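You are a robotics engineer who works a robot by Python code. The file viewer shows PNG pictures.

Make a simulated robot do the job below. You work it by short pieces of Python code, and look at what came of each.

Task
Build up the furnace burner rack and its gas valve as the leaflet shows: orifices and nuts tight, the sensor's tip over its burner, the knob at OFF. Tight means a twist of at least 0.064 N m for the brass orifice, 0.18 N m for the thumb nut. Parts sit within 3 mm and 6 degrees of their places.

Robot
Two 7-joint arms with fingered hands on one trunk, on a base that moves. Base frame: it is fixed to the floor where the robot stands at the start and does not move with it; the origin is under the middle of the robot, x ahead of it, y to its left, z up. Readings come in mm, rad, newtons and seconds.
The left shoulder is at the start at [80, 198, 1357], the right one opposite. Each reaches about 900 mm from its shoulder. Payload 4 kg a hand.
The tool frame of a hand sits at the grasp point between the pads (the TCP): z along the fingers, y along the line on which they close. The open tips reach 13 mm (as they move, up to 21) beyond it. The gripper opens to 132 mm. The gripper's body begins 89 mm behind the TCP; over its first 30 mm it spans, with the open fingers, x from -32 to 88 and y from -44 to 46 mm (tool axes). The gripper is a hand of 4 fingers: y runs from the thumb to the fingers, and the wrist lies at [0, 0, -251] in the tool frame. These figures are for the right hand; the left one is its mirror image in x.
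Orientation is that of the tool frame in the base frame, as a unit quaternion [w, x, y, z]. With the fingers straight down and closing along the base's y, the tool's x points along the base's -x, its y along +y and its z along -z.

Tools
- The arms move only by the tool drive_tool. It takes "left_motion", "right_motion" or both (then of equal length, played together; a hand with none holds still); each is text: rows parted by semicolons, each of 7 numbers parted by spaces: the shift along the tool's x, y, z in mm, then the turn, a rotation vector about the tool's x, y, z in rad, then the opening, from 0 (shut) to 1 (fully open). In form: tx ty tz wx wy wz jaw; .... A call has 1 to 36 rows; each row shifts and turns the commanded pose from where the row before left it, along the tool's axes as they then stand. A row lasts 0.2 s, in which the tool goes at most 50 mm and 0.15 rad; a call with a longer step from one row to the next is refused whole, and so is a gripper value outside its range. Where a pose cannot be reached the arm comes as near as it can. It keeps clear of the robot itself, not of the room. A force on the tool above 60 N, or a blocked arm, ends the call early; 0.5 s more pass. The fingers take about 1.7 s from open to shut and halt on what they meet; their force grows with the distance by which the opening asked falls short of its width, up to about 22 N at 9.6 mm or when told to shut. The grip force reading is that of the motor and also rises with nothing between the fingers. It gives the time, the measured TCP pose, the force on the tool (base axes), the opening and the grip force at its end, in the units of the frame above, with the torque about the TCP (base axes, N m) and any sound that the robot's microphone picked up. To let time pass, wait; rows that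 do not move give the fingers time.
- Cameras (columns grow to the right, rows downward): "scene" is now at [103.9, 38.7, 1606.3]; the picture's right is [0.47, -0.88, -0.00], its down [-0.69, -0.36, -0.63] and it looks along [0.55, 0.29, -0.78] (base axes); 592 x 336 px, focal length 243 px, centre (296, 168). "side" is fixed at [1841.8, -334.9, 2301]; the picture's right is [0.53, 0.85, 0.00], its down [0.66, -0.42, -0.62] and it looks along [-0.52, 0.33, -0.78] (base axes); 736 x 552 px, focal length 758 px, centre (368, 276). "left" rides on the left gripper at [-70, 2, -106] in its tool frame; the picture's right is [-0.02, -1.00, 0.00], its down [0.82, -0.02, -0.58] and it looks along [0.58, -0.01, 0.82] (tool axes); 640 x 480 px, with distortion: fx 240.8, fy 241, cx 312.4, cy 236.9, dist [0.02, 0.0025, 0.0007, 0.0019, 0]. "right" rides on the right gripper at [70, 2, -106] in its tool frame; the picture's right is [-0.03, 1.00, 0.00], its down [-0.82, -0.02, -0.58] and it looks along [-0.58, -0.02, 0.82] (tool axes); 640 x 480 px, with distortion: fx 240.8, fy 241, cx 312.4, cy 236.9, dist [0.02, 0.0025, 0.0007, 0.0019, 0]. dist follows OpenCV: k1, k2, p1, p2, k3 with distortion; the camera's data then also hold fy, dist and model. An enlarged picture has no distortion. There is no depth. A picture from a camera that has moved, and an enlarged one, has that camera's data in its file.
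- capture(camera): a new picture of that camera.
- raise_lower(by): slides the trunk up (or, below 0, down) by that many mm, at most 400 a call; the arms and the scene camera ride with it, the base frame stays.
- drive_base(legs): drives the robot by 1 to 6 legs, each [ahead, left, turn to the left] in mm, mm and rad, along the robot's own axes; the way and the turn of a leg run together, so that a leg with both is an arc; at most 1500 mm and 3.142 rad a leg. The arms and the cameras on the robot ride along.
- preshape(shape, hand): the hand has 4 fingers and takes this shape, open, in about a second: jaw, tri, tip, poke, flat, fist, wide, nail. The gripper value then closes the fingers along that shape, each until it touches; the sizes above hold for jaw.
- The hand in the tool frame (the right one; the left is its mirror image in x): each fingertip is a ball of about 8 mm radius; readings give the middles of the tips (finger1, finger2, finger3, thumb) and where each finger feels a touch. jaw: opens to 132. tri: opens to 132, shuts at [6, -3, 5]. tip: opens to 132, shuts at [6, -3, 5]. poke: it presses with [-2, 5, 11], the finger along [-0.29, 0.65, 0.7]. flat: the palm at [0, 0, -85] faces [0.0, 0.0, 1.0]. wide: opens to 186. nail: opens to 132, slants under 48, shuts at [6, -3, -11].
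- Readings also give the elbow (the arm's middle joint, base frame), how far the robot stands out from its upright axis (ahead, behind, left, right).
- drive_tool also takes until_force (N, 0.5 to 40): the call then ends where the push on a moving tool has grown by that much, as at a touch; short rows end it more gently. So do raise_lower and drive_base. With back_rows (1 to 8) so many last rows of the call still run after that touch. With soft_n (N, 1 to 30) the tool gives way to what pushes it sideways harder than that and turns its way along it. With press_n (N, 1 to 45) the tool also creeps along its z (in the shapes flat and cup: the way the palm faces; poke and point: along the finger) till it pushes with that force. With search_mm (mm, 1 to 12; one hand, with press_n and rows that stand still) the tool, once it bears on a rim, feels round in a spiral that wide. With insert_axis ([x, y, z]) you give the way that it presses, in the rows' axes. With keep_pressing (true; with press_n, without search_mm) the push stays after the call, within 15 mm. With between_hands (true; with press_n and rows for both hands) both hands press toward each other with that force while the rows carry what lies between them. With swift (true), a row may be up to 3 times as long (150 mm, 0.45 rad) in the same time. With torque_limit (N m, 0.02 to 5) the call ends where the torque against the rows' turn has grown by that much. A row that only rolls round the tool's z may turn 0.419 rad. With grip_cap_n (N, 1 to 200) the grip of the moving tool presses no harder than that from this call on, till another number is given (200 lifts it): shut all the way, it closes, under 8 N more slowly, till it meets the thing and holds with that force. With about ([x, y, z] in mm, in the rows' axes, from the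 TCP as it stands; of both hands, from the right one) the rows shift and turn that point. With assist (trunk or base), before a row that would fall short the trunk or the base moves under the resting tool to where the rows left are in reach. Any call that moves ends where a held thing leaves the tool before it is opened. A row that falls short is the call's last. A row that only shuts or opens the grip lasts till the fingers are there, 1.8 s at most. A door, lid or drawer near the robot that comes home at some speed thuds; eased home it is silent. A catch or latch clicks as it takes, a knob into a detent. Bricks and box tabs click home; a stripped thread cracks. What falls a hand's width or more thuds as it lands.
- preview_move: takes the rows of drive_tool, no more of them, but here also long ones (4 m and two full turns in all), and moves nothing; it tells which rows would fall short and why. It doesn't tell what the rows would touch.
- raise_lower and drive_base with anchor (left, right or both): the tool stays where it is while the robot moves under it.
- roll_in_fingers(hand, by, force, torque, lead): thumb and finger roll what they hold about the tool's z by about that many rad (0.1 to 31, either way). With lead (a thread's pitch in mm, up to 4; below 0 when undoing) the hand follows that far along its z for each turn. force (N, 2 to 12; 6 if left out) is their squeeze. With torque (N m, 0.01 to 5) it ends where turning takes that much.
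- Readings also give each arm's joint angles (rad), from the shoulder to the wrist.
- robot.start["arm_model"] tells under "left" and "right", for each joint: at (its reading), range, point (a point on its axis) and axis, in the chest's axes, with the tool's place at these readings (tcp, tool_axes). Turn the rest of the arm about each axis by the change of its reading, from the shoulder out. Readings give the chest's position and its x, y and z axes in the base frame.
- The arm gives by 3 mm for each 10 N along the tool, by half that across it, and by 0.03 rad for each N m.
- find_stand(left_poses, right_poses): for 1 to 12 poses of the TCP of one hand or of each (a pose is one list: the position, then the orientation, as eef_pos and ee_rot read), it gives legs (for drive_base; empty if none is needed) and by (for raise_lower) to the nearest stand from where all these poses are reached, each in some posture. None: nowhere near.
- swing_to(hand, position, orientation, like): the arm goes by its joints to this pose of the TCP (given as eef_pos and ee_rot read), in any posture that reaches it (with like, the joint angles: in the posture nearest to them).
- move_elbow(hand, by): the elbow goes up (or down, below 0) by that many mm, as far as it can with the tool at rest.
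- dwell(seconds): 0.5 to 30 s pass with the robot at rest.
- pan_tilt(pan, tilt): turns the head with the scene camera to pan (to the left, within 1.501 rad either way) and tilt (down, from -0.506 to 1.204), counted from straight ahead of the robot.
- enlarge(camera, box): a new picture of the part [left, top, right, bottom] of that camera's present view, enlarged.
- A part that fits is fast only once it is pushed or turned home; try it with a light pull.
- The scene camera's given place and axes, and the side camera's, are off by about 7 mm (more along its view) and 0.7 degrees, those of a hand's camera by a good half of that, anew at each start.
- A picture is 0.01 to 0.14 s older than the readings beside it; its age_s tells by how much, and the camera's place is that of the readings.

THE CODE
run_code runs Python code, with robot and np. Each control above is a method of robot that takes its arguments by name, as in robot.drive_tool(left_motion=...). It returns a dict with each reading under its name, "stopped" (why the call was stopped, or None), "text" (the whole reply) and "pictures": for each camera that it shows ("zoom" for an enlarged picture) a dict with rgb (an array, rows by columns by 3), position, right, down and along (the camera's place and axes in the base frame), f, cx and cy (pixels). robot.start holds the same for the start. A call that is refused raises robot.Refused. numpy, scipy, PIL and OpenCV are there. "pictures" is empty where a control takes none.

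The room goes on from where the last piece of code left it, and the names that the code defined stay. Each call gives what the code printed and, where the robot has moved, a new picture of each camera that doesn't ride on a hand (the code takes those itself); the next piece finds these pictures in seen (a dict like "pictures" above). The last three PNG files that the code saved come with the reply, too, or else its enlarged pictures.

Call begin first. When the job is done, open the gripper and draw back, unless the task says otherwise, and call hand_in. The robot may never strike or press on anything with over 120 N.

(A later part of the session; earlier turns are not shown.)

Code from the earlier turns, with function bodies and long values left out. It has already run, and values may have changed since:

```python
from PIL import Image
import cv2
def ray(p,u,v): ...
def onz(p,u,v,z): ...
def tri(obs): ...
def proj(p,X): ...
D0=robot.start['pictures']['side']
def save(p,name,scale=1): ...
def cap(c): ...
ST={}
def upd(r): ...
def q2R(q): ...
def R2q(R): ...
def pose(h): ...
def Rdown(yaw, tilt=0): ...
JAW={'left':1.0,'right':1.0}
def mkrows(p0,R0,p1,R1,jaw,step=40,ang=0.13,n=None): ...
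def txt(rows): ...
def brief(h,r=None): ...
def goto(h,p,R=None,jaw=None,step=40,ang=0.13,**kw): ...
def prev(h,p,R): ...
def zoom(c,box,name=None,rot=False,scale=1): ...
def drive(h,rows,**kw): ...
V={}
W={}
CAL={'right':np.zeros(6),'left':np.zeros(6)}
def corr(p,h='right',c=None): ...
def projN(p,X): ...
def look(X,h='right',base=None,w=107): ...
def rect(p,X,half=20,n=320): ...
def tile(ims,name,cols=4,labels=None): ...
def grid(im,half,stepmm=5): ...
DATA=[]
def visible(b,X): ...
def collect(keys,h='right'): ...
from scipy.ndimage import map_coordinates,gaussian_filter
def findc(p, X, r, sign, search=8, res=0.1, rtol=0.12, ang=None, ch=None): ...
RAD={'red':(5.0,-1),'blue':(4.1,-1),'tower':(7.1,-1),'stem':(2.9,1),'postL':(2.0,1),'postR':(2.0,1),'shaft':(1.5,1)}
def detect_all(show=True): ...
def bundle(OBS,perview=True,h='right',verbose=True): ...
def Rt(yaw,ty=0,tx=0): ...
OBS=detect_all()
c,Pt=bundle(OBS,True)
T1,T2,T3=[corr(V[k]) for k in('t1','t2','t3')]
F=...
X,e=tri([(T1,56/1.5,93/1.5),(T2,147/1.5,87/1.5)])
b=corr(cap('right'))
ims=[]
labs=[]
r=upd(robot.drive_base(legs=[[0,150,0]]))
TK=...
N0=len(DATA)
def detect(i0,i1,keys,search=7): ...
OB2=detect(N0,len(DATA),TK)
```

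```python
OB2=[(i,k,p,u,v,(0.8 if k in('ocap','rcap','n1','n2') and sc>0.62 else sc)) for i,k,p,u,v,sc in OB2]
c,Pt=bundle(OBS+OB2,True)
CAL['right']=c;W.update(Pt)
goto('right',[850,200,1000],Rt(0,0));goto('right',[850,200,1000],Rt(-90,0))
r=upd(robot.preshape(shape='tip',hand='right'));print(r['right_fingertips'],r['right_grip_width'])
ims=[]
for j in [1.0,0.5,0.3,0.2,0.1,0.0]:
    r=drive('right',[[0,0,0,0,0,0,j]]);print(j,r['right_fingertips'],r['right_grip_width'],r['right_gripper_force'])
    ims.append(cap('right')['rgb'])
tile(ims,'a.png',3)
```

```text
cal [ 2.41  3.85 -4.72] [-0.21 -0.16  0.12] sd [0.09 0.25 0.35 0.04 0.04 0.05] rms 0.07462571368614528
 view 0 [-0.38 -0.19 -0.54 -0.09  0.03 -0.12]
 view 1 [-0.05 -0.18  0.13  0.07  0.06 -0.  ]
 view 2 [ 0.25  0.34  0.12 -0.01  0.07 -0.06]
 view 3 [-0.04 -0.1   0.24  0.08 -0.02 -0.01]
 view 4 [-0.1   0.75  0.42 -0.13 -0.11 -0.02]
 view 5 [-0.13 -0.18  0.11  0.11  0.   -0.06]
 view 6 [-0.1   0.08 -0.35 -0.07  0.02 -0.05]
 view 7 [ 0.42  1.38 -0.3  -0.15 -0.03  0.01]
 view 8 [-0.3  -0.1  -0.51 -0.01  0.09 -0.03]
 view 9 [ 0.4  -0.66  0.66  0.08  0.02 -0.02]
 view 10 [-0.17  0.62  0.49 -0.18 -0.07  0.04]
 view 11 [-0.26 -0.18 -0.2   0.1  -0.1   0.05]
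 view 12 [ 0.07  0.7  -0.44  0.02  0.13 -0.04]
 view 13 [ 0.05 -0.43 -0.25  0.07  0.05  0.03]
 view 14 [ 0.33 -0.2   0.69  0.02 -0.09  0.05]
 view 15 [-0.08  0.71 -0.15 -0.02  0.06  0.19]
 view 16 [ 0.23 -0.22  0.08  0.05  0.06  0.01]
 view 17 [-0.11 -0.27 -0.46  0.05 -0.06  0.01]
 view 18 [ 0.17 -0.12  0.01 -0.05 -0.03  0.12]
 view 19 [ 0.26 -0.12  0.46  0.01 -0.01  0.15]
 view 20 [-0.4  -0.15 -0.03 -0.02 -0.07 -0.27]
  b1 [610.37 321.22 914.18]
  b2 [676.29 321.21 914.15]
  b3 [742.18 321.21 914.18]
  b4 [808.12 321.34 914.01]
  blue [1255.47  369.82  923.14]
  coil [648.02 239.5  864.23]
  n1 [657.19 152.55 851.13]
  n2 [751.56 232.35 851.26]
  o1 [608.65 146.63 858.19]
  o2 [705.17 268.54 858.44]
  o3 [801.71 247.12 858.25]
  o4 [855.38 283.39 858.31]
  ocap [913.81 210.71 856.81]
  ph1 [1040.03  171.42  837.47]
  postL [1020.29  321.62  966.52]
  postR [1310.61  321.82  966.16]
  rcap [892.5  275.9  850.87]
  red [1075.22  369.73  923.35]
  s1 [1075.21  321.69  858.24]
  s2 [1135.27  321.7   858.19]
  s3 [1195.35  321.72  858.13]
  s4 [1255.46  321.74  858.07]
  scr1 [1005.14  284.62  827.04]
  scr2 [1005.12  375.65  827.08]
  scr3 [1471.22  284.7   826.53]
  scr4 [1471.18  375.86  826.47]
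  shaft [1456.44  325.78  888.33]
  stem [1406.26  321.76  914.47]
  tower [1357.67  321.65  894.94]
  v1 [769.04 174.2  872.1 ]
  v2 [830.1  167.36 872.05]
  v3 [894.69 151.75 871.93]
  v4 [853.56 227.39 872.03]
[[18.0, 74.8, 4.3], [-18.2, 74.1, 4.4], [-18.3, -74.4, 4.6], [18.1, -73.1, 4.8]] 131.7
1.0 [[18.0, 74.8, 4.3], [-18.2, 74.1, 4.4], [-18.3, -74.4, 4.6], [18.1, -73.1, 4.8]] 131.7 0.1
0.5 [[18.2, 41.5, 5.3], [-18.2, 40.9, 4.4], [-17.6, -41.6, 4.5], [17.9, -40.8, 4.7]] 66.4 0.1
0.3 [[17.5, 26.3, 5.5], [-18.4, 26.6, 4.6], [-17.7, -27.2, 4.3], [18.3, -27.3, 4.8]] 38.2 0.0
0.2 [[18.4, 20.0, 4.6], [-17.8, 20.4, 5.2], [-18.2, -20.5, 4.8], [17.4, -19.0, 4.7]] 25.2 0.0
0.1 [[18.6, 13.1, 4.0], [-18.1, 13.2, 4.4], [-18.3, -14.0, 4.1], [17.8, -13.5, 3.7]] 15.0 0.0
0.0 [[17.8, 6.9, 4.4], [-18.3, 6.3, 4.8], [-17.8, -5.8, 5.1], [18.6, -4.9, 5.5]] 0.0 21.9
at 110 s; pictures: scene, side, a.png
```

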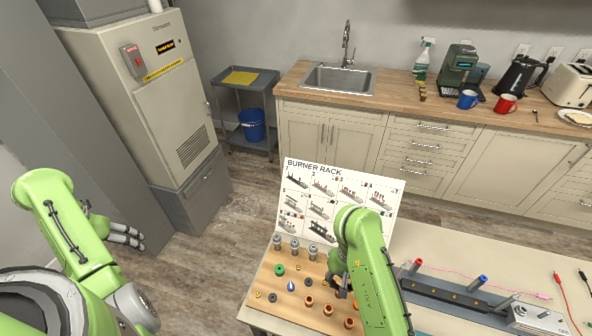

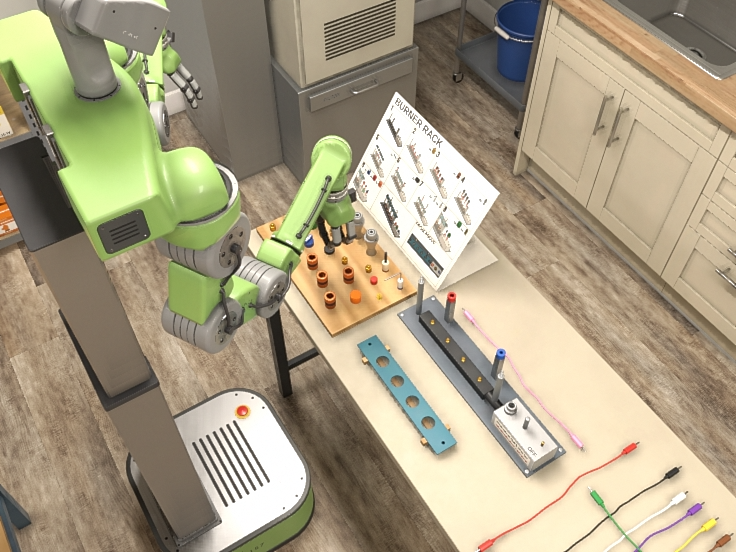

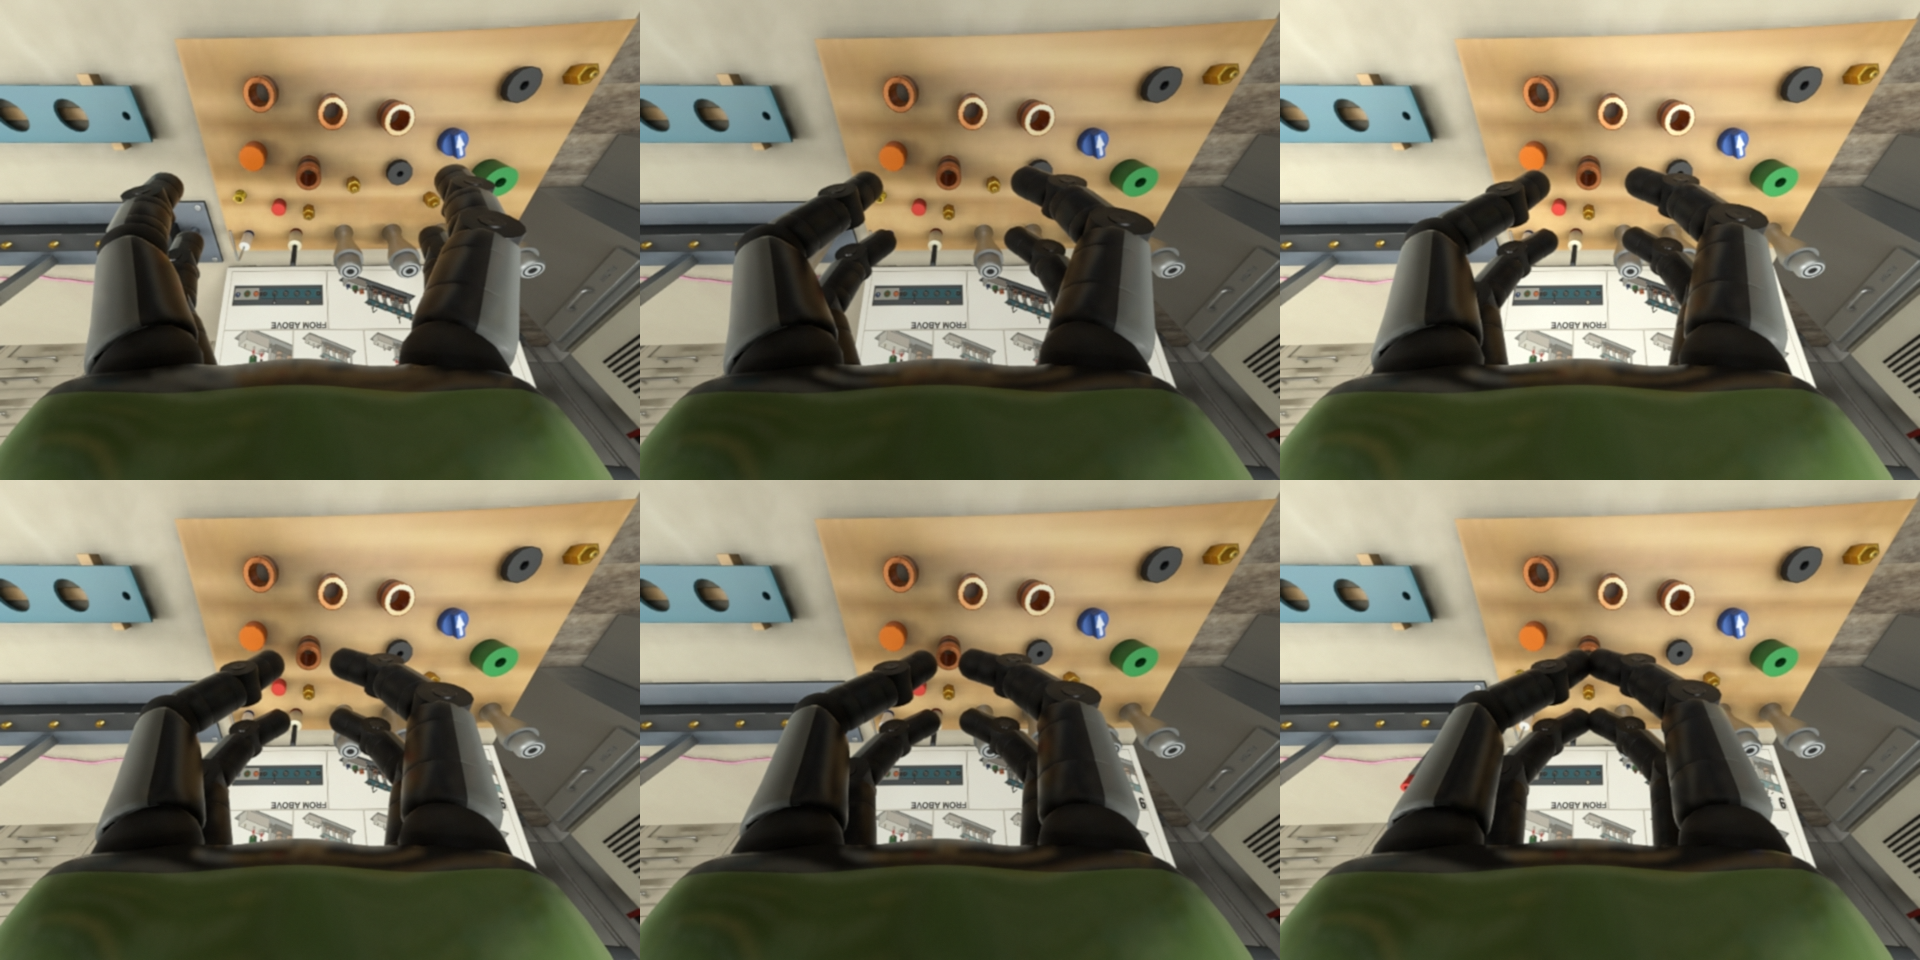

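```python
print(ST['right_shape'])
for sh in ['tri','nail']:
    r=upd(robot.preshape(shape=sh,hand='right'));print(sh,r['right_shape'],r['right_fingertips'],r['right_grip_width'])
    ims=[]
    for j in [0.4,0.3,0.2,0.1]:
        r=drive('right',[[0,0,0,0,0,0,j]]);print(j,r['right_fingertips'],r['right_grip_width'],r['right_gripper_force'])
        ims.append(cap('right')['rgb'])
tile(ims,'a.png',2)
print(r['text'])
```

```text
tip
tri tri [[18.6, 66.6, 7.9], [-17.8, 69.3, 5.8], [-18.0, -70.6, 6.3], [18.3, -69.6, 6.8]] 122.0
0.4 [[18.7, 31.5, 5.3], [-17.8, 31.4, 4.8], [-18.2, -31.4, 5.5], [17.8, -35.1, 4.6]] 51.3 0.0
0.3 [[17.4, 27.4, 4.8], [-18.4, 27.7, 4.0], [-17.9, -26.6, 5.7], [18.3, -27.8, 5.7]] 39.5 0.2
0.2 [[18.5, 19.3, 4.8], [-18.3, 19.6, 4.7], [-18.2, -20.0, 4.5], [17.9, -21.7, 5.2]] 25.1 0.0
0.1 [[17.8, 13.8, 5.7], [-17.5, 14.1, 5.2], [-18.6, -14.5, 4.9], [18.2, -14.3, 5.2]] 12.6 0.1
nail nail [[17.5, 72.4, 5.0], [-18.0, 72.0, 6.0], [-17.9, -71.7, 6.4], [18.8, -72.0, 5.5]] 122.6
0.4 [[18.1, 33.1, -8.5], [-18.0, 32.9, -7.8], [-17.7, -33.1, -7.7], [17.9, -35.5, -5.9]] 52.7 0.1
0.3 [[18.7, 27.7, -10.9], [-18.6, 28.1, -11.2], [-18.4, -28.2, -11.0], [17.9, -28.6, -10.6]] 41.3 0.1
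0.2 [[18.8, 19.9, -11.0], [-18.1, 19.4, -11.3], [-18.8, -20.0, -10.6], [18.0, -20.4, -10.8]] 25.1 0.1
0.1 [[18.2, 12.9, -11.5], [-18.2, 12.8, -10.8], [-18.6, -12.5, -11.3], [17.9, -14.4, -11.2]] 11.8 0.1
time_s: 122.7
left_eef_pos: [246.8, 61.6, 1060.6]
left_ee_rot: [0.002, 0.924, -0.383, -0.003]
left_force: [0.0, 0.7, -1.2]
left_mean force: [0.0, 0.07, 0.07]
left_ft_torque: [0.0, -0.04, 0.03]
left_grip_width: 131.9
left_gripper_force: 0.0
left_shape: jaw
left_fingertips: [[-19.1, 73.9, 5.4], [17.6, 73.5, 4.8], [18.0, -73.6, 5.3], [-17.9, -73.8, 4.6]]
left_joint angles: [1.096, -0.068, 1.255, 0.833, 1.145, -2.7, 2.402]
left_elbow: [509.0, -72.2, 1215.3]
right_eef_pos: [851.2, 200.6, 1000.2]
right_ee_rot: [-0.002, 0.711, -0.703, 0.002]
right_force: [-0.1, 0.0, -0.4]
right_mean force: [-0.02, -0.12, -0.13]
right_ft_torque: [-0.01, 0.02, 0.0]
right_grip_width: 11.8
right_gripper_force: 0.1
right_shape: nail
right_fingertips: [[18.2, 12.9, -11.5], [-18.2, 12.8, -10.8], [-18.6, -12.5, -11.3], [17.9, -14.4, -11.2]]
right_joint angles: [-0.513, -0.304, 1.127, 1.161, 2.053, 2.627, 0.993]
right_elbow: [997.9, -57.1, 1160.9]
right joints allow a turn about the tool's z of: [2.094, -4.189]
trunk travel left (down, up): [-820.0, 20.0]
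robot x, y, heading: [847.3, -219.5, 1.58]
stands out: [481.0, 275.0, 678.0, 299.0]
chest position: [847.2, -219.6, 1410.3]
chest axes: [[-0.0061, 1.0, -0.0014], [-1.0, -0.0061, -0.0015], [-0.0015, 0.0014, 1.0]]
head pan, tilt: [0.298, 0.752]
at 123 s; pictures: scene, side, a.png
```

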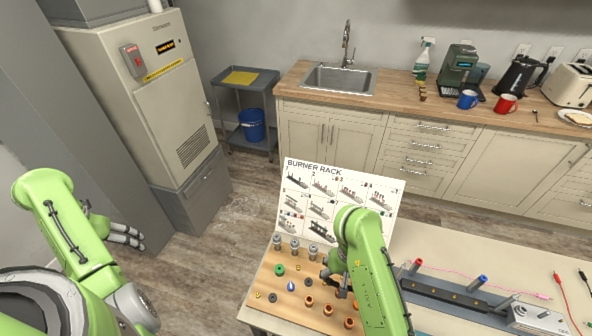

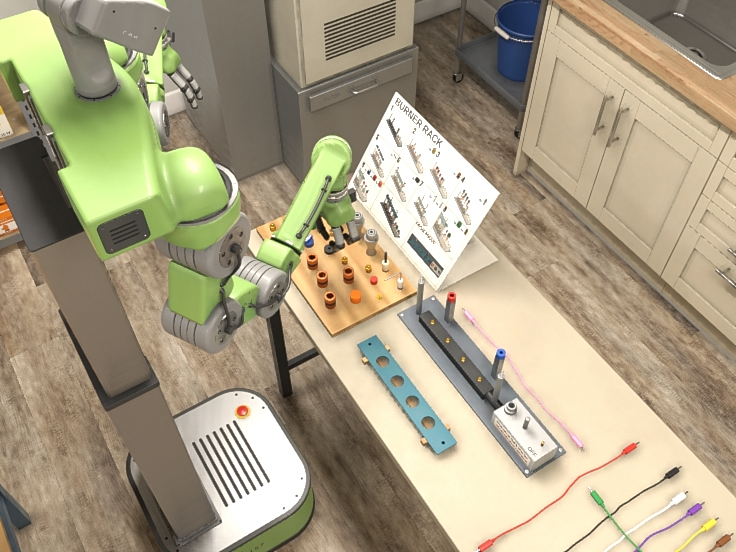

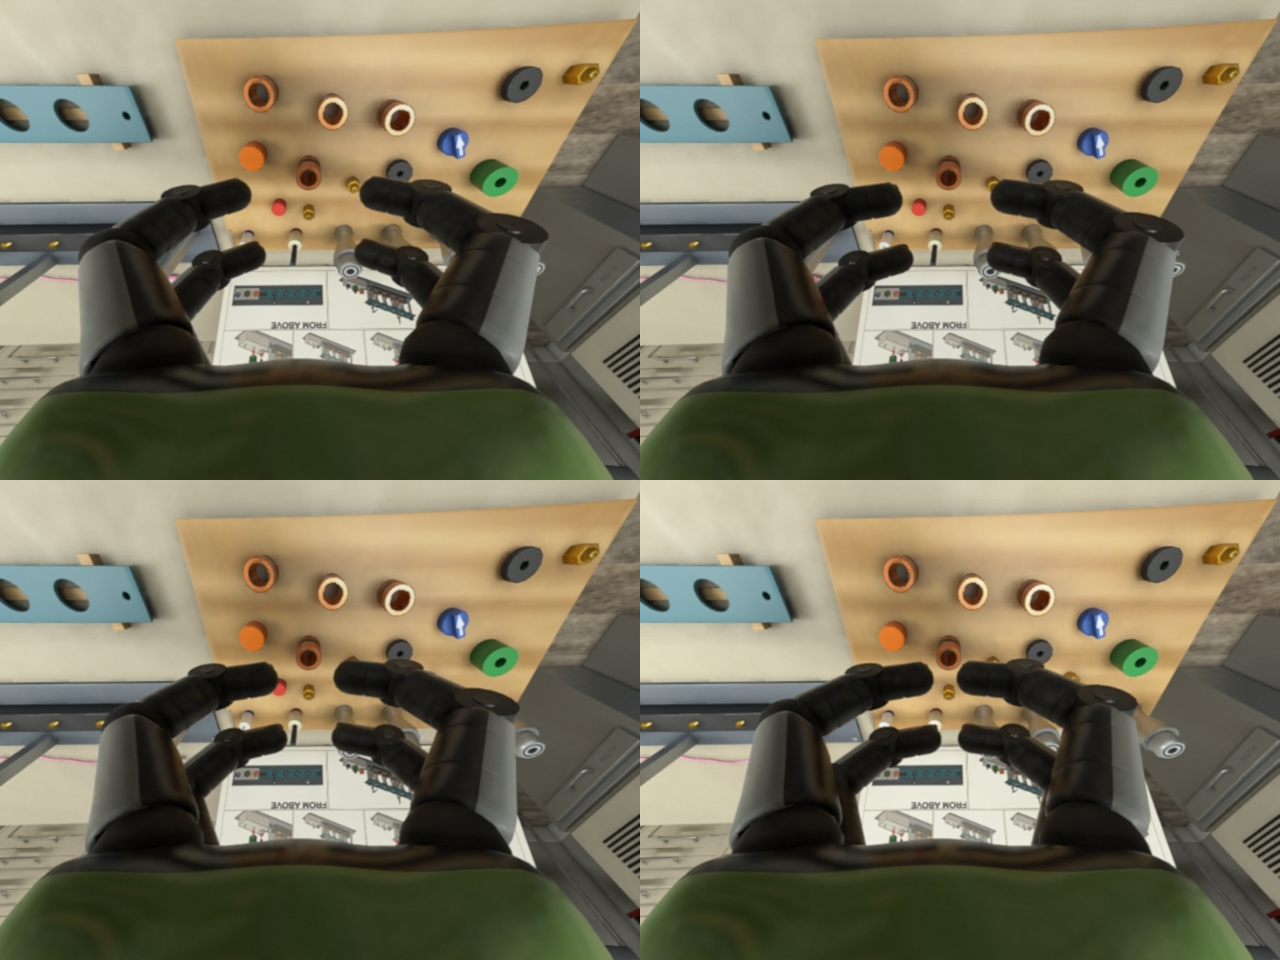

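```python
r=upd(robot.preshape(shape='tip',hand='right'));JAW['right']=1
drive('right',[[0,0,0,0,0,0,0.13]]*3);print(ST['right_fingertips'],ST['right_grip_width'])
def rectp(p,O,ex,ey,hx,hy,res=0.25):
    nx=int(2*hx/res);ny=int(2*hy/res)
    gx,gy=np.meshgrid((np.arange(nx)+.5)*res-hx,(np.arange(ny)+.5)*res-hy)
    Pn=O+gx[...,None]*ex+gy[...,None]*ey
    uv=projN(p,Pn.reshape(-1,3)).reshape(ny,nx,2).astype(np.float32)
    return cv2.remap(p['rgb'],uv[...,0],uv[...,1],cv2.INTER_CUBIC)
def gam(im,g=0.55): return (255*(im/255.)**g).astype(np.uint8)
def lines(im,hx,hy,res,step=10,ox=0,oy=0):
    im=im.copy();ov=im.copy()
    for m in np.arange(np.ceil((ox-hx)/step)*step,ox+hx,step):
        k=int((m-ox+hx)/res);cv2.line(ov,(k,0),(k,im.shape[0]),(0,255,255));cv2.putText(im,'%g'%m,(k+1,10),0,0.33,(255,0,255))
    for m in np.arange(np.ceil((oy-hy)/step)*step,oy+hy,step):
        k=int((m-oy+hy)/res);cv2.line(ov,(0,k),(im.shape[1],k),(0,255,255));cv2.putText(im,'%g'%m,(1,k-1),0,0.33,(255,0,255))
    return cv2.addWeighted(im,0.75,ov,0.25,0)
p,R=pose('right');z=corr(zoom('right',[60,90,580,480]))
im=rectp(z,p+R@[18,0,-40],R[:,1],R[:,2],80,65,0.2)
Image.fromarray(lines(gam(im),80,65,0.2,10,0,-40)).save('a.png')
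z=zoom('right',[255,150,375,240]);Image.fromarray(gam(z['rgb'])).save('b.png')
print(ST['right_eef_pos'])
# hold the hand up for the head camera
goto('right',[900,230,1100],Rt(-90,-50));brief('right')
s=cap('scene');u,v=proj(s,pose('right')[0]+pose('right')[1]@[0,0,-60]);zoom('scene',[u-70,v-40,u+70,v+40],'c.png',False,2)
```

```text
[[17.7, 16.0, 5.2], [-18.0, 15.8, 5.1], [-18.2, -15.7, 4.8], [17.8, -16.9, 5.2]] 15.9
[851.2, 200.6, 1000.2]
right pos [ 900.   229.  1100.6] yaw -90.9 z [0.002, 0.767, -0.642] F [0.2, 0.8, 0.1] T [-0.02, -0.03, 0.02] w 16.4 gf 0.0 stop None
at 128 s; pictures: scene, side, a.png, b.png, c.png
```

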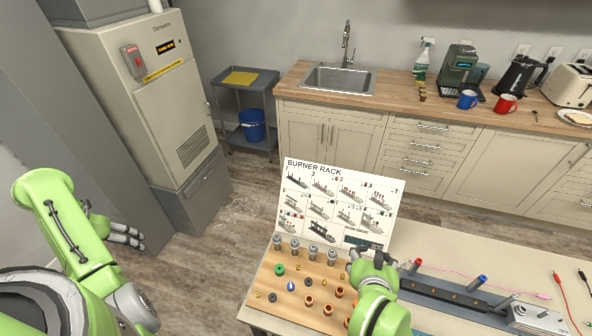

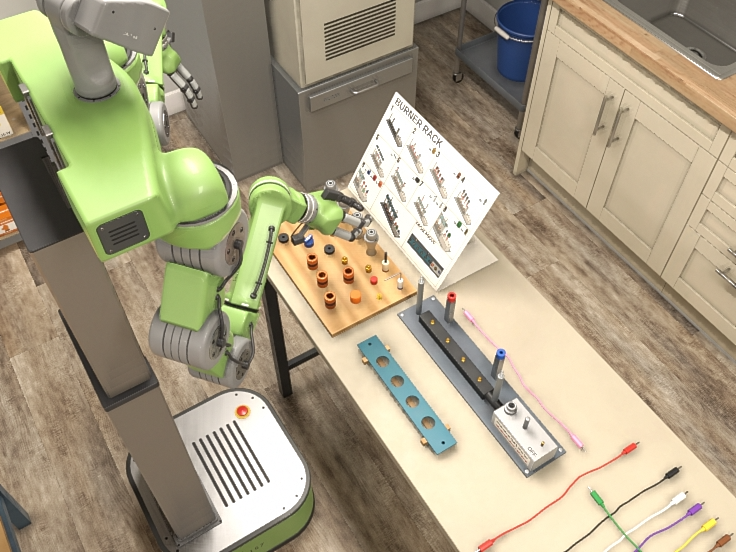

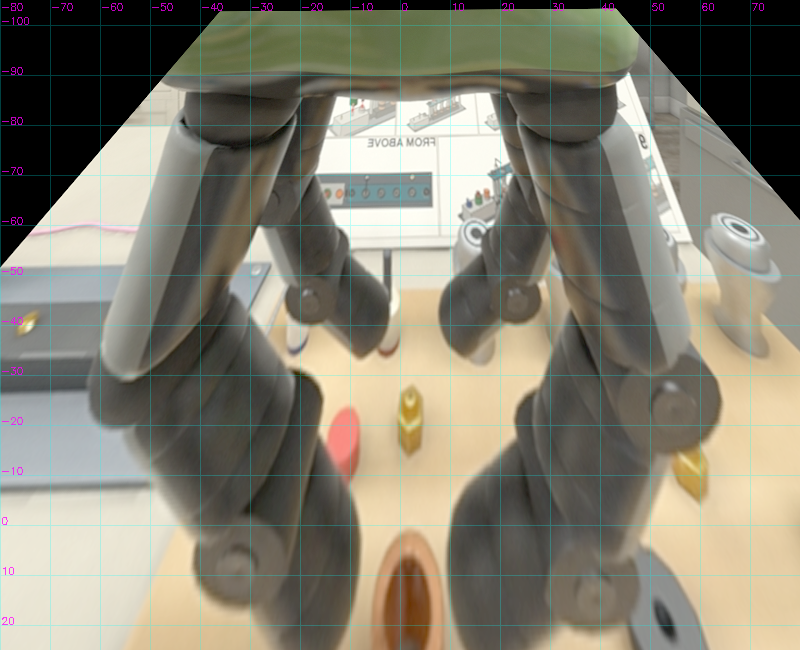

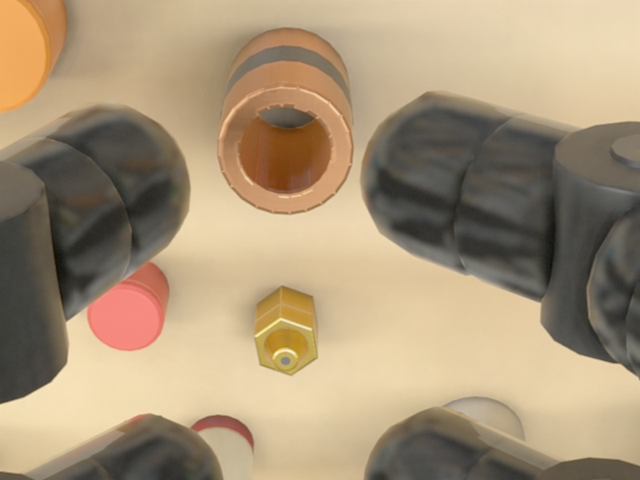

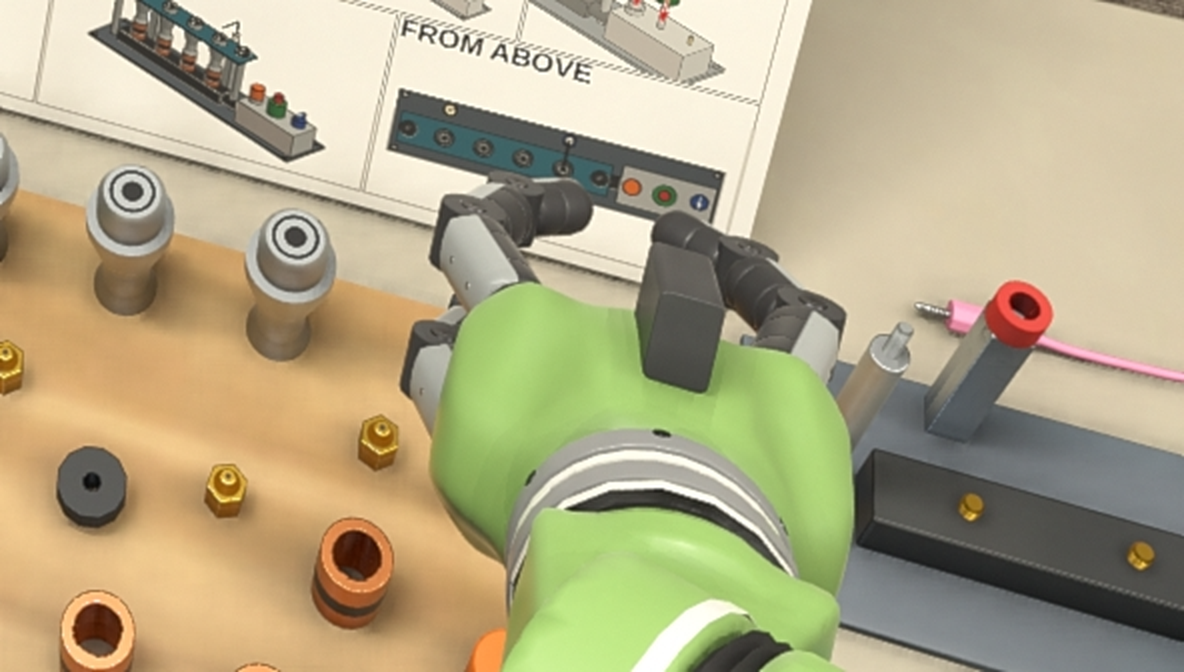

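```python
goto('right',[900,200,1040],Rt(-60,0));brief('right')
try:
    r=upd(robot.roll_in_fingers(hand='right',by=0.5,force=4));print(r['text'])
except robot.Refused as e: print('refused',e)
brief('right')
```

```text
right pos [ 899.1  201.  1039. ] yaw -60.0 z [0.003, 0.001, -1.0] F [-0.1, -0.5, 0.9] T [0.0, 0.01, -0.02] w 16.4 gf 0.0 stop None
time_s: 133.1
left_eef_pos: [246.8, 61.6, 1060.6]
left_ee_rot: [0.002, 0.924, -0.383, -0.003]
left_force: [-0.1, -0.4, -0.9]
left_mean force: [0.03, -0.14, 0.13]
left_ft_torque: [0.0, -0.05, 0.01]
left_grip_width: 131.9
left_gripper_force: 0.2
left_shape: jaw
left_fingertips: [[-19.1, 73.9, 5.4], [17.6, 73.5, 4.8], [18.0, -73.6, 5.3], [-17.9, -73.8, 4.6]]
left_joint angles: [1.096, -0.066, 1.253, 0.833, 1.145, -2.7, 2.402]
left_elbow: [509.0, -72.2, 1215.3]
right_eef_pos: [899.2, 200.8, 1038.9]
right_ee_rot: [-0.001, 0.866, -0.501, 0.001]
right_force: [-0.3, -0.1, -0.3]
right_mean force: [-0.08, -0.04, -0.06]
right_ft_torque: [0.01, 0.0, 0.04]
right_grip_width: 0.0
right_gripper_force: 3.8
right_shape: tip
right_fingertips: [[17.9, 6.5, 4.9], [-18.1, 5.0, 5.2], [-18.3, -6.2, 5.1], [18.7, -6.3, 5.3]]
right_joint angles: [-0.396, -0.494, 1.431, 1.079, 1.988, 2.702, 0.3]
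right_elbow: [1013.7, -70.7, 1193.2]
trunk travel left (down, up): [-820.0, 20.0]
robot x, y, heading: [847.3, -219.5, 1.58]
stands out: [482.0, 275.0, 678.0, 300.0]
chest position: [846.9, -220.3, 1409.8]
chest axes: [[-0.0061, 1.0, -0.0014], [-1.0, -0.0061, -0.0014], [-0.0014, 0.0014, 1.0]]
head pan, tilt: [0.298, 0.752]
fingers rolled: 0.0
strokes: 0
stopped: the jaws are shut, and hold nothing
right pos [ 899.2  200.8 1038.9] yaw -60.1 z [0.003, 0.001, -1.0] F [-0.3, -0.1, -0.3] T [0.01, 0.0, 0.04] w 0.0 gf 3.8 stop the jaws are shut, and hold nothing
at 133 s; pictures: scene, side
```

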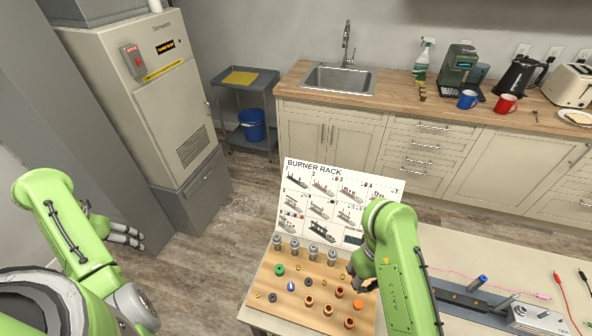

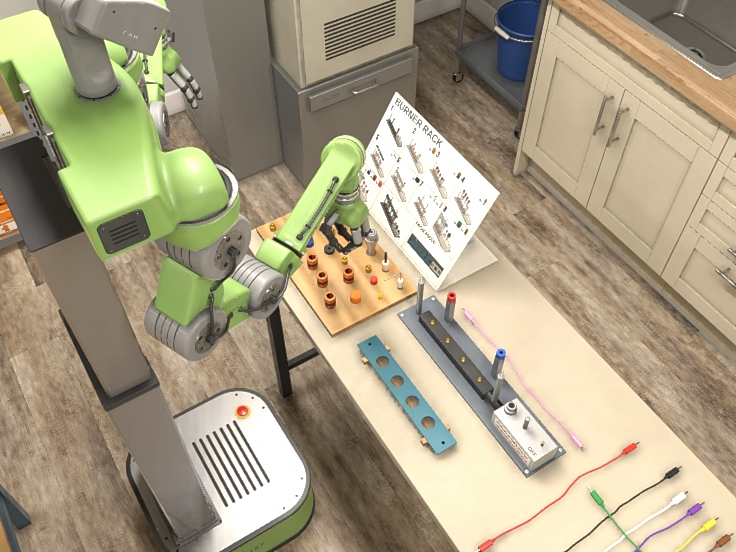

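```python
drive('right',[[0,0,0,0,0,0,0.25]]*2)
def circ3(C,r,z,n=48,ph=0):
    a=np.radians(ph)+np.linspace(0,2*np.pi,n,endpoint=False);return np.stack([C[0]+r*np.cos(a),C[1]+r*np.sin(a),np.full(n,z)],1)
def overlay(p,curves,X,half=15,size=320):
    uv=projN(p,X)[0];s=p['f']/((np.array(X)-p['position'])@p['along'])*half
    k=size/(2*s);M=np.array([[k,0,size/2-k*uv[0]],[0,k,size/2-k*uv[1]]])
    im=cv2.warpAffine(p['rgb'],M,(size,size),flags=cv2.INTER_CUBIC)
    for c in curves:
        q=projN(p,c)@M[:,:2].T+M[:,2]
        cv2.polylines(im,[np.round(q*16).astype(np.int32)],True,(255,0,255),1,cv2.LINE_AA,4)
    return im
def edge_score(p,curve,closed=True):
    g=p.setdefault('_g',None)
    if g is None:
        gg=gaussian_filter(p['rgb'].astype(np.float32),(1,1,0));gy,gx=np.gradient(gg,axis=(0,1));p['_g']=g=np.sqrt((gx**2+gy**2).sum(2))
    q=projN(p,curve);return np.sqrt(map_coordinates(g,[q[:,1],q[:,0]],order=1)).mean()
def hexpts(C,R,z,ph,m=8):
    v=circ3(C,R,z,6,ph);t=np.linspace(0,1,m,endpoint=False)[:,None,None]
    return (v*(1-t)+np.roll(v,-1,0)*t).transpose(1,0,2).reshape(-1,3)
HEX={};ims=[];labs=[]
for k in ['o1','o2','o3','o4']:
    vs=[]
    for i,kk,raw,u,v,sc in OB2:
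        if kk==k:
            p=corr(raw);p['position']=p['position']+W[k]-onz(p,u,v,W[k][2]);vs.append(p)
    best=max(((sum(edge_score(p,hexpts(W[k],R,z,ph)) for p in vs),R,z,ph) for R in [7.2,7.5,7.8,8.1] for z in np.arange(849,855,0.5) for ph in range(0,60,2)))
    print(k,best);HEX[k]=best[3]
    for p in vs[:3]:
        ims.append(overlay(p,[circ3(W[k],best[1],best[2],6,best[3]),circ3(W[k],best[1],838,6,best[3])],W[k]-[0,0,10]));labs.append(k)
tile(ims,'a.png',4,labs)
```

```text
o1 (np.float32(23.128168), 7.5, np.float64(851.5), 10)
o2 (np.float32(40.771156), 7.5, np.float64(852.0), 40)
o3 (np.float32(45.876072), 7.5, np.float64(851.5), 22)
o4 (np.float32(22.477484), 7.8, np.float64(852.5), 38)
at 134 s; pictures: scene, side, a.png
```

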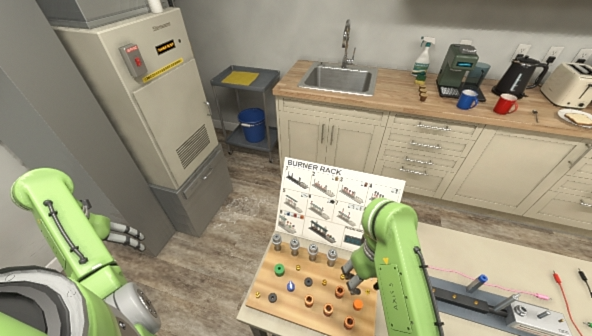

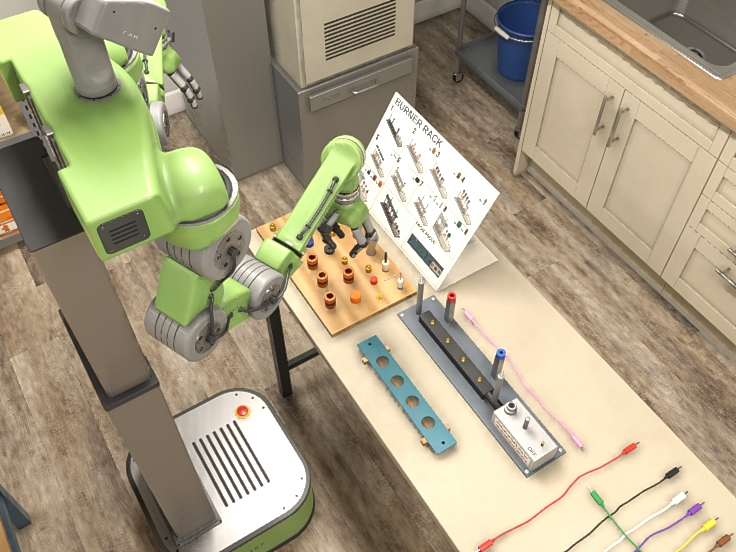

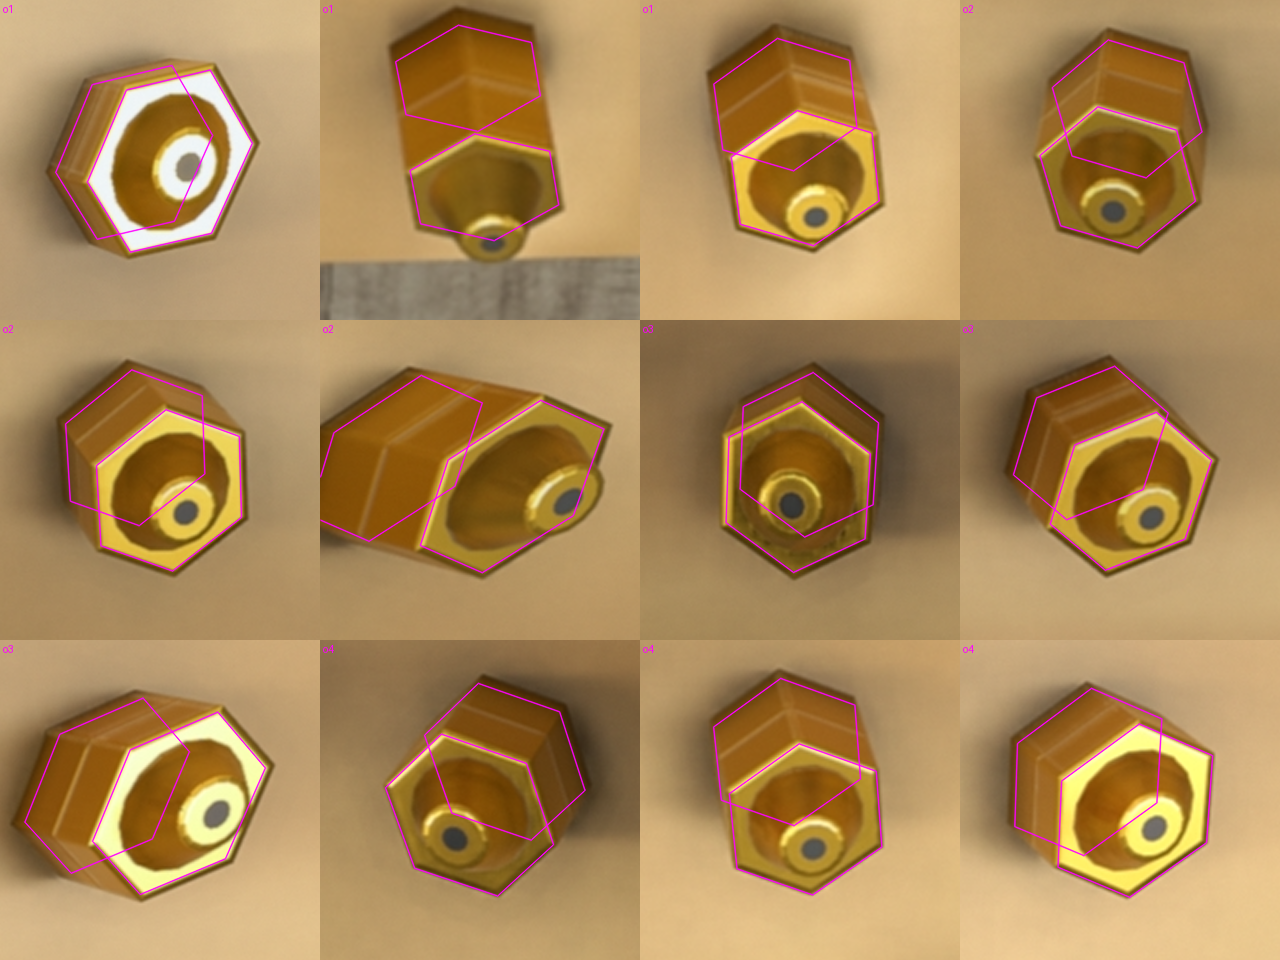

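```python
TRAY=836.0
def hand_spheres(w):
    h=w/2+8;S=[]
    for sx in(18,-18):
        for sy in(1,-1):
            ch=np.array([[h,5,8],[h+13-max(0,h-16)*0.2,-11,10],[44+0.42*(h-16),-42,11.5],[28,-88,13]])
            for a,b in zip(ch[:-1],ch[1:]):
                for t in np.linspace(0,1,6):
                    q=a+(b-a)*t;S.append([sx,sy*q[0],q[1],q[2]])
    for z in(-95,-110,-130):
        for x in np.linspace(-25,25,6):
            for y in np.linspace(-36,36,8):S.append([x,y,z,10])
    for x in(45,60,76):
        for z in(-104,-120):S.append([x,2,z,14])
    return np.array(S)
OB={}
def setob(k,r,top=None,X=None):
    X=W[k] if X is None else X;OB[k]=(X[0],X[1],r,X[2] if top is None else top)
for k in['o1','o2','o3','o4']:setob(k,8)
for k in['v1','v2','v3','v4','n1','n2','ocap']:setob(k,13.5)
for k in['b1','b2','b3','b4']:setob(k,16)
W['ign']=np.array([874.2,321.3,903.]);W['sens']=np.array([940.2,321.3,866.]);W['knob']=np.array([704,201.,862]);W['spring']=np.array([940.5,262,853.])
setob('coil',16.5);setob('rcap',9);setob('knob',14);setob('spring',6);setob('ign',3);setob('sens',7,890);OB['ignb']=(874.2,321.3,8,868)
for k in['postL','postR']:setob(k,3);OB[k+'b']=(W[k][0],W[k][1],6,951)
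setob('red',11);setob('blue',11);setob('tower',13);setob('stem',5);setob('shaft',3)
def clear(p,R,w,skip=(),det=False):
    S=hand_spheres(w);Pw=S[:,:3]@R.T+p;best=(1e9,None)
    for k,(x,y,r,t) in OB.items():
        if k in skip:continue
        dh=np.hypot(Pw[:,0]-x,Pw[:,1]-y)-r;dz=Pw[:,2]-t
        d=np.where(dz>0,np.hypot(np.maximum(dh,0),dz),dh)-S[:,3]
        if d.min()<best[0]:best=(float(d.min()),k)
    return best if det else best[0]
PIN=np.array([18,0,5.])
def tcp_for(X,R,off=PIN): return np.array(X,float)-R@off
def scan(X,w,skip=(),off=PIN,yaws=range(-180,181,15)):
    print(' '.join(f'{y}:{clear(tcp_for(X,Rt(y),off),Rt(y),w,skip):.0f}' for y in yaws))
for k in['o1','o2','o3','o4']:
    print(k,'hex',HEX[k]);scan([*W[k][:2],846.5],24,(k,))
for k in['s1','s2','s3','s4']:
    print(k);scan([*W[k][:2],861],22)
```

```text
o1 hex 10
-180:-3 -165:-3 -150:-12 -135:-14 -120:-6 -105:3 -90:1 -75:1 -60:4 -45:10 -30:17 -15:24 0:29 15:29 30:23 45:16 60:10 75:4 90:1 105:1 120:3 135:-7 150:-14 165:-12 180:-3
o2 hex 40
-180:-20 -165:-14 -150:-13 -135:-7 -120:-20 -105:-20 -90:-11 -75:-21 -60:-12 -45:-7 -30:-11 -15:-22 0:-18 15:-8 30:-13 45:-7 60:-9 75:-10 90:-2 105:-6 120:-3 135:-7 150:-8 165:-7 180:-20
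o3 hex 22
-180:-6 -165:-15 -150:-16 -135:-6 -120:-4 -105:-5 -90:1 -75:3 -60:-3 -45:-11 -30:-7 -15:-12 0:-6 15:3 30:-5 45:-12 60:-8 75:-5 90:-2 105:-13 120:-17 135:-8 150:0 165:1 180:-6
o4 hex 38
-180:-5 -165:-13 -150:-15 -135:-12 -120:-11 -105:-12 -90:-25 -75:-15 -60:-6 -45:-4 -30:-12 -15:-8 0:-17 15:-24 30:-10 45:-18 60:-11 75:-4 90:-3 105:-3 120:-12 135:-17 150:-12 165:-8 180:-5
s1
-180:-20 -165:-10 -150:-11 -135:-19 -120:-14 -105:-7 -90:-8 -75:-7 -60:-14 -45:-19 -30:-11 -15:-10 0:-20 15:-10 30:-8 45:-15 60:-9 75:-1 90:-8 105:-1 120:10 135:11 150:1 165:-10 180:-20
s2
-180:38 -165:26 -150:16 -135:10 -120:10 -105:3 -90:-3 -75:3 -60:14 -45:23 -30:22 -15:12 0:2 15:-3 30:5 45:10 60:10 75:17 90:28 105:39 120:38 135:34 150:34 165:37 180:38
s3
-180:2 -165:12 -150:22 -135:23 -120:14 -105:4 -90:-3 -75:3 -60:10 -45:10 -30:16 -15:26 0:38 15:39 30:34 45:34 60:36 75:39 90:28 105:17 120:10 135:10 150:5 165:-3 180:2
s4
-180:-20 -165:-10 -150:-11 -135:-19 -120:-14 -105:-7 -90:-8 -75:-7 -60:-14 -45:-19 -30:-11 -15:-10 0:-20 15:-10 30:1 45:11 60:10 75:-1 90:-8 105:-1 120:-9 135:-15 150:-8 165:-10 180:-20
at 134 s; pictures: none, as the robot has not moved
```

```python
Rv=Rt(-32,52);print(Rv)
prev('right',[1180,200,1060],Rv)
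goto('right',[1180,200,1060],Rv);brief('right')
ims=[]
for j in [0.106,0.2,0.32]:
    drive('right',[[0,0,0,0,0,0,j]]*4);print(ST['right_fingertips'],ST['right_grip_width'])
    p,R=pose('right');u,v=proj(D0,p+R@[0,0,-70]);z=zoom('side',[u-61,v-46,u+61,v+46])
    im=rectp(z,p+R@[18,0,-70],R[:,1],R[:,2],80,100,0.3);ims.append(lines(gam(im,0.7),80,100,0.3,10,0,-70))
tile(ims,'a.png',3)
```

```text
[[ 0.52 -0.53  0.67]
 [-0.33 -0.85 -0.42]
 [ 0.79  0.   -0.62]]
right hand would fall short: row 2, 3, 4, 5, 6, 7 (row 2: joint 3, 6 at its end (1 is at the shoulder); short by 5.0 mm and 0.017 rad; another posture of the arm reaches the last pose; with assist the robot looks for a place from which the rows are in reach)
right fingertips at the last pose, as now bent (base frame): [[1181.0, 172.0, 1071.0], [1163.0, 183.0, 1042.0], [1188.0, 224.0, 1043.0], [1206.0, 213.0, 1071.0]]
right pos [ 970.9  201.1 1042.5] yaw -53.7 z [0.169, -0.154, -0.973] F [-0.6, 0.5, 0.2] T [0.0, -0.04, -0.01] w 32.3 gf 0.1 stop None
[[17.7, 14.4, 5.3], [-18.0, 14.3, 5.2], [-17.9, -14.7, 5.1], [18.7, -15.1, 5.7]] 14.4
[[18.3, 20.8, 5.3], [-17.9, 20.1, 5.5], [-17.9, -21.1, 4.8], [18.3, -20.7, 5.6]] 27.1
[[18.9, 28.6, 4.7], [-18.7, 29.2, 4.9], [-17.8, -29.1, 5.2], [17.8, -29.2, 5.1]] 42.5
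at 140 s; pictures: scene, side, a.png
```

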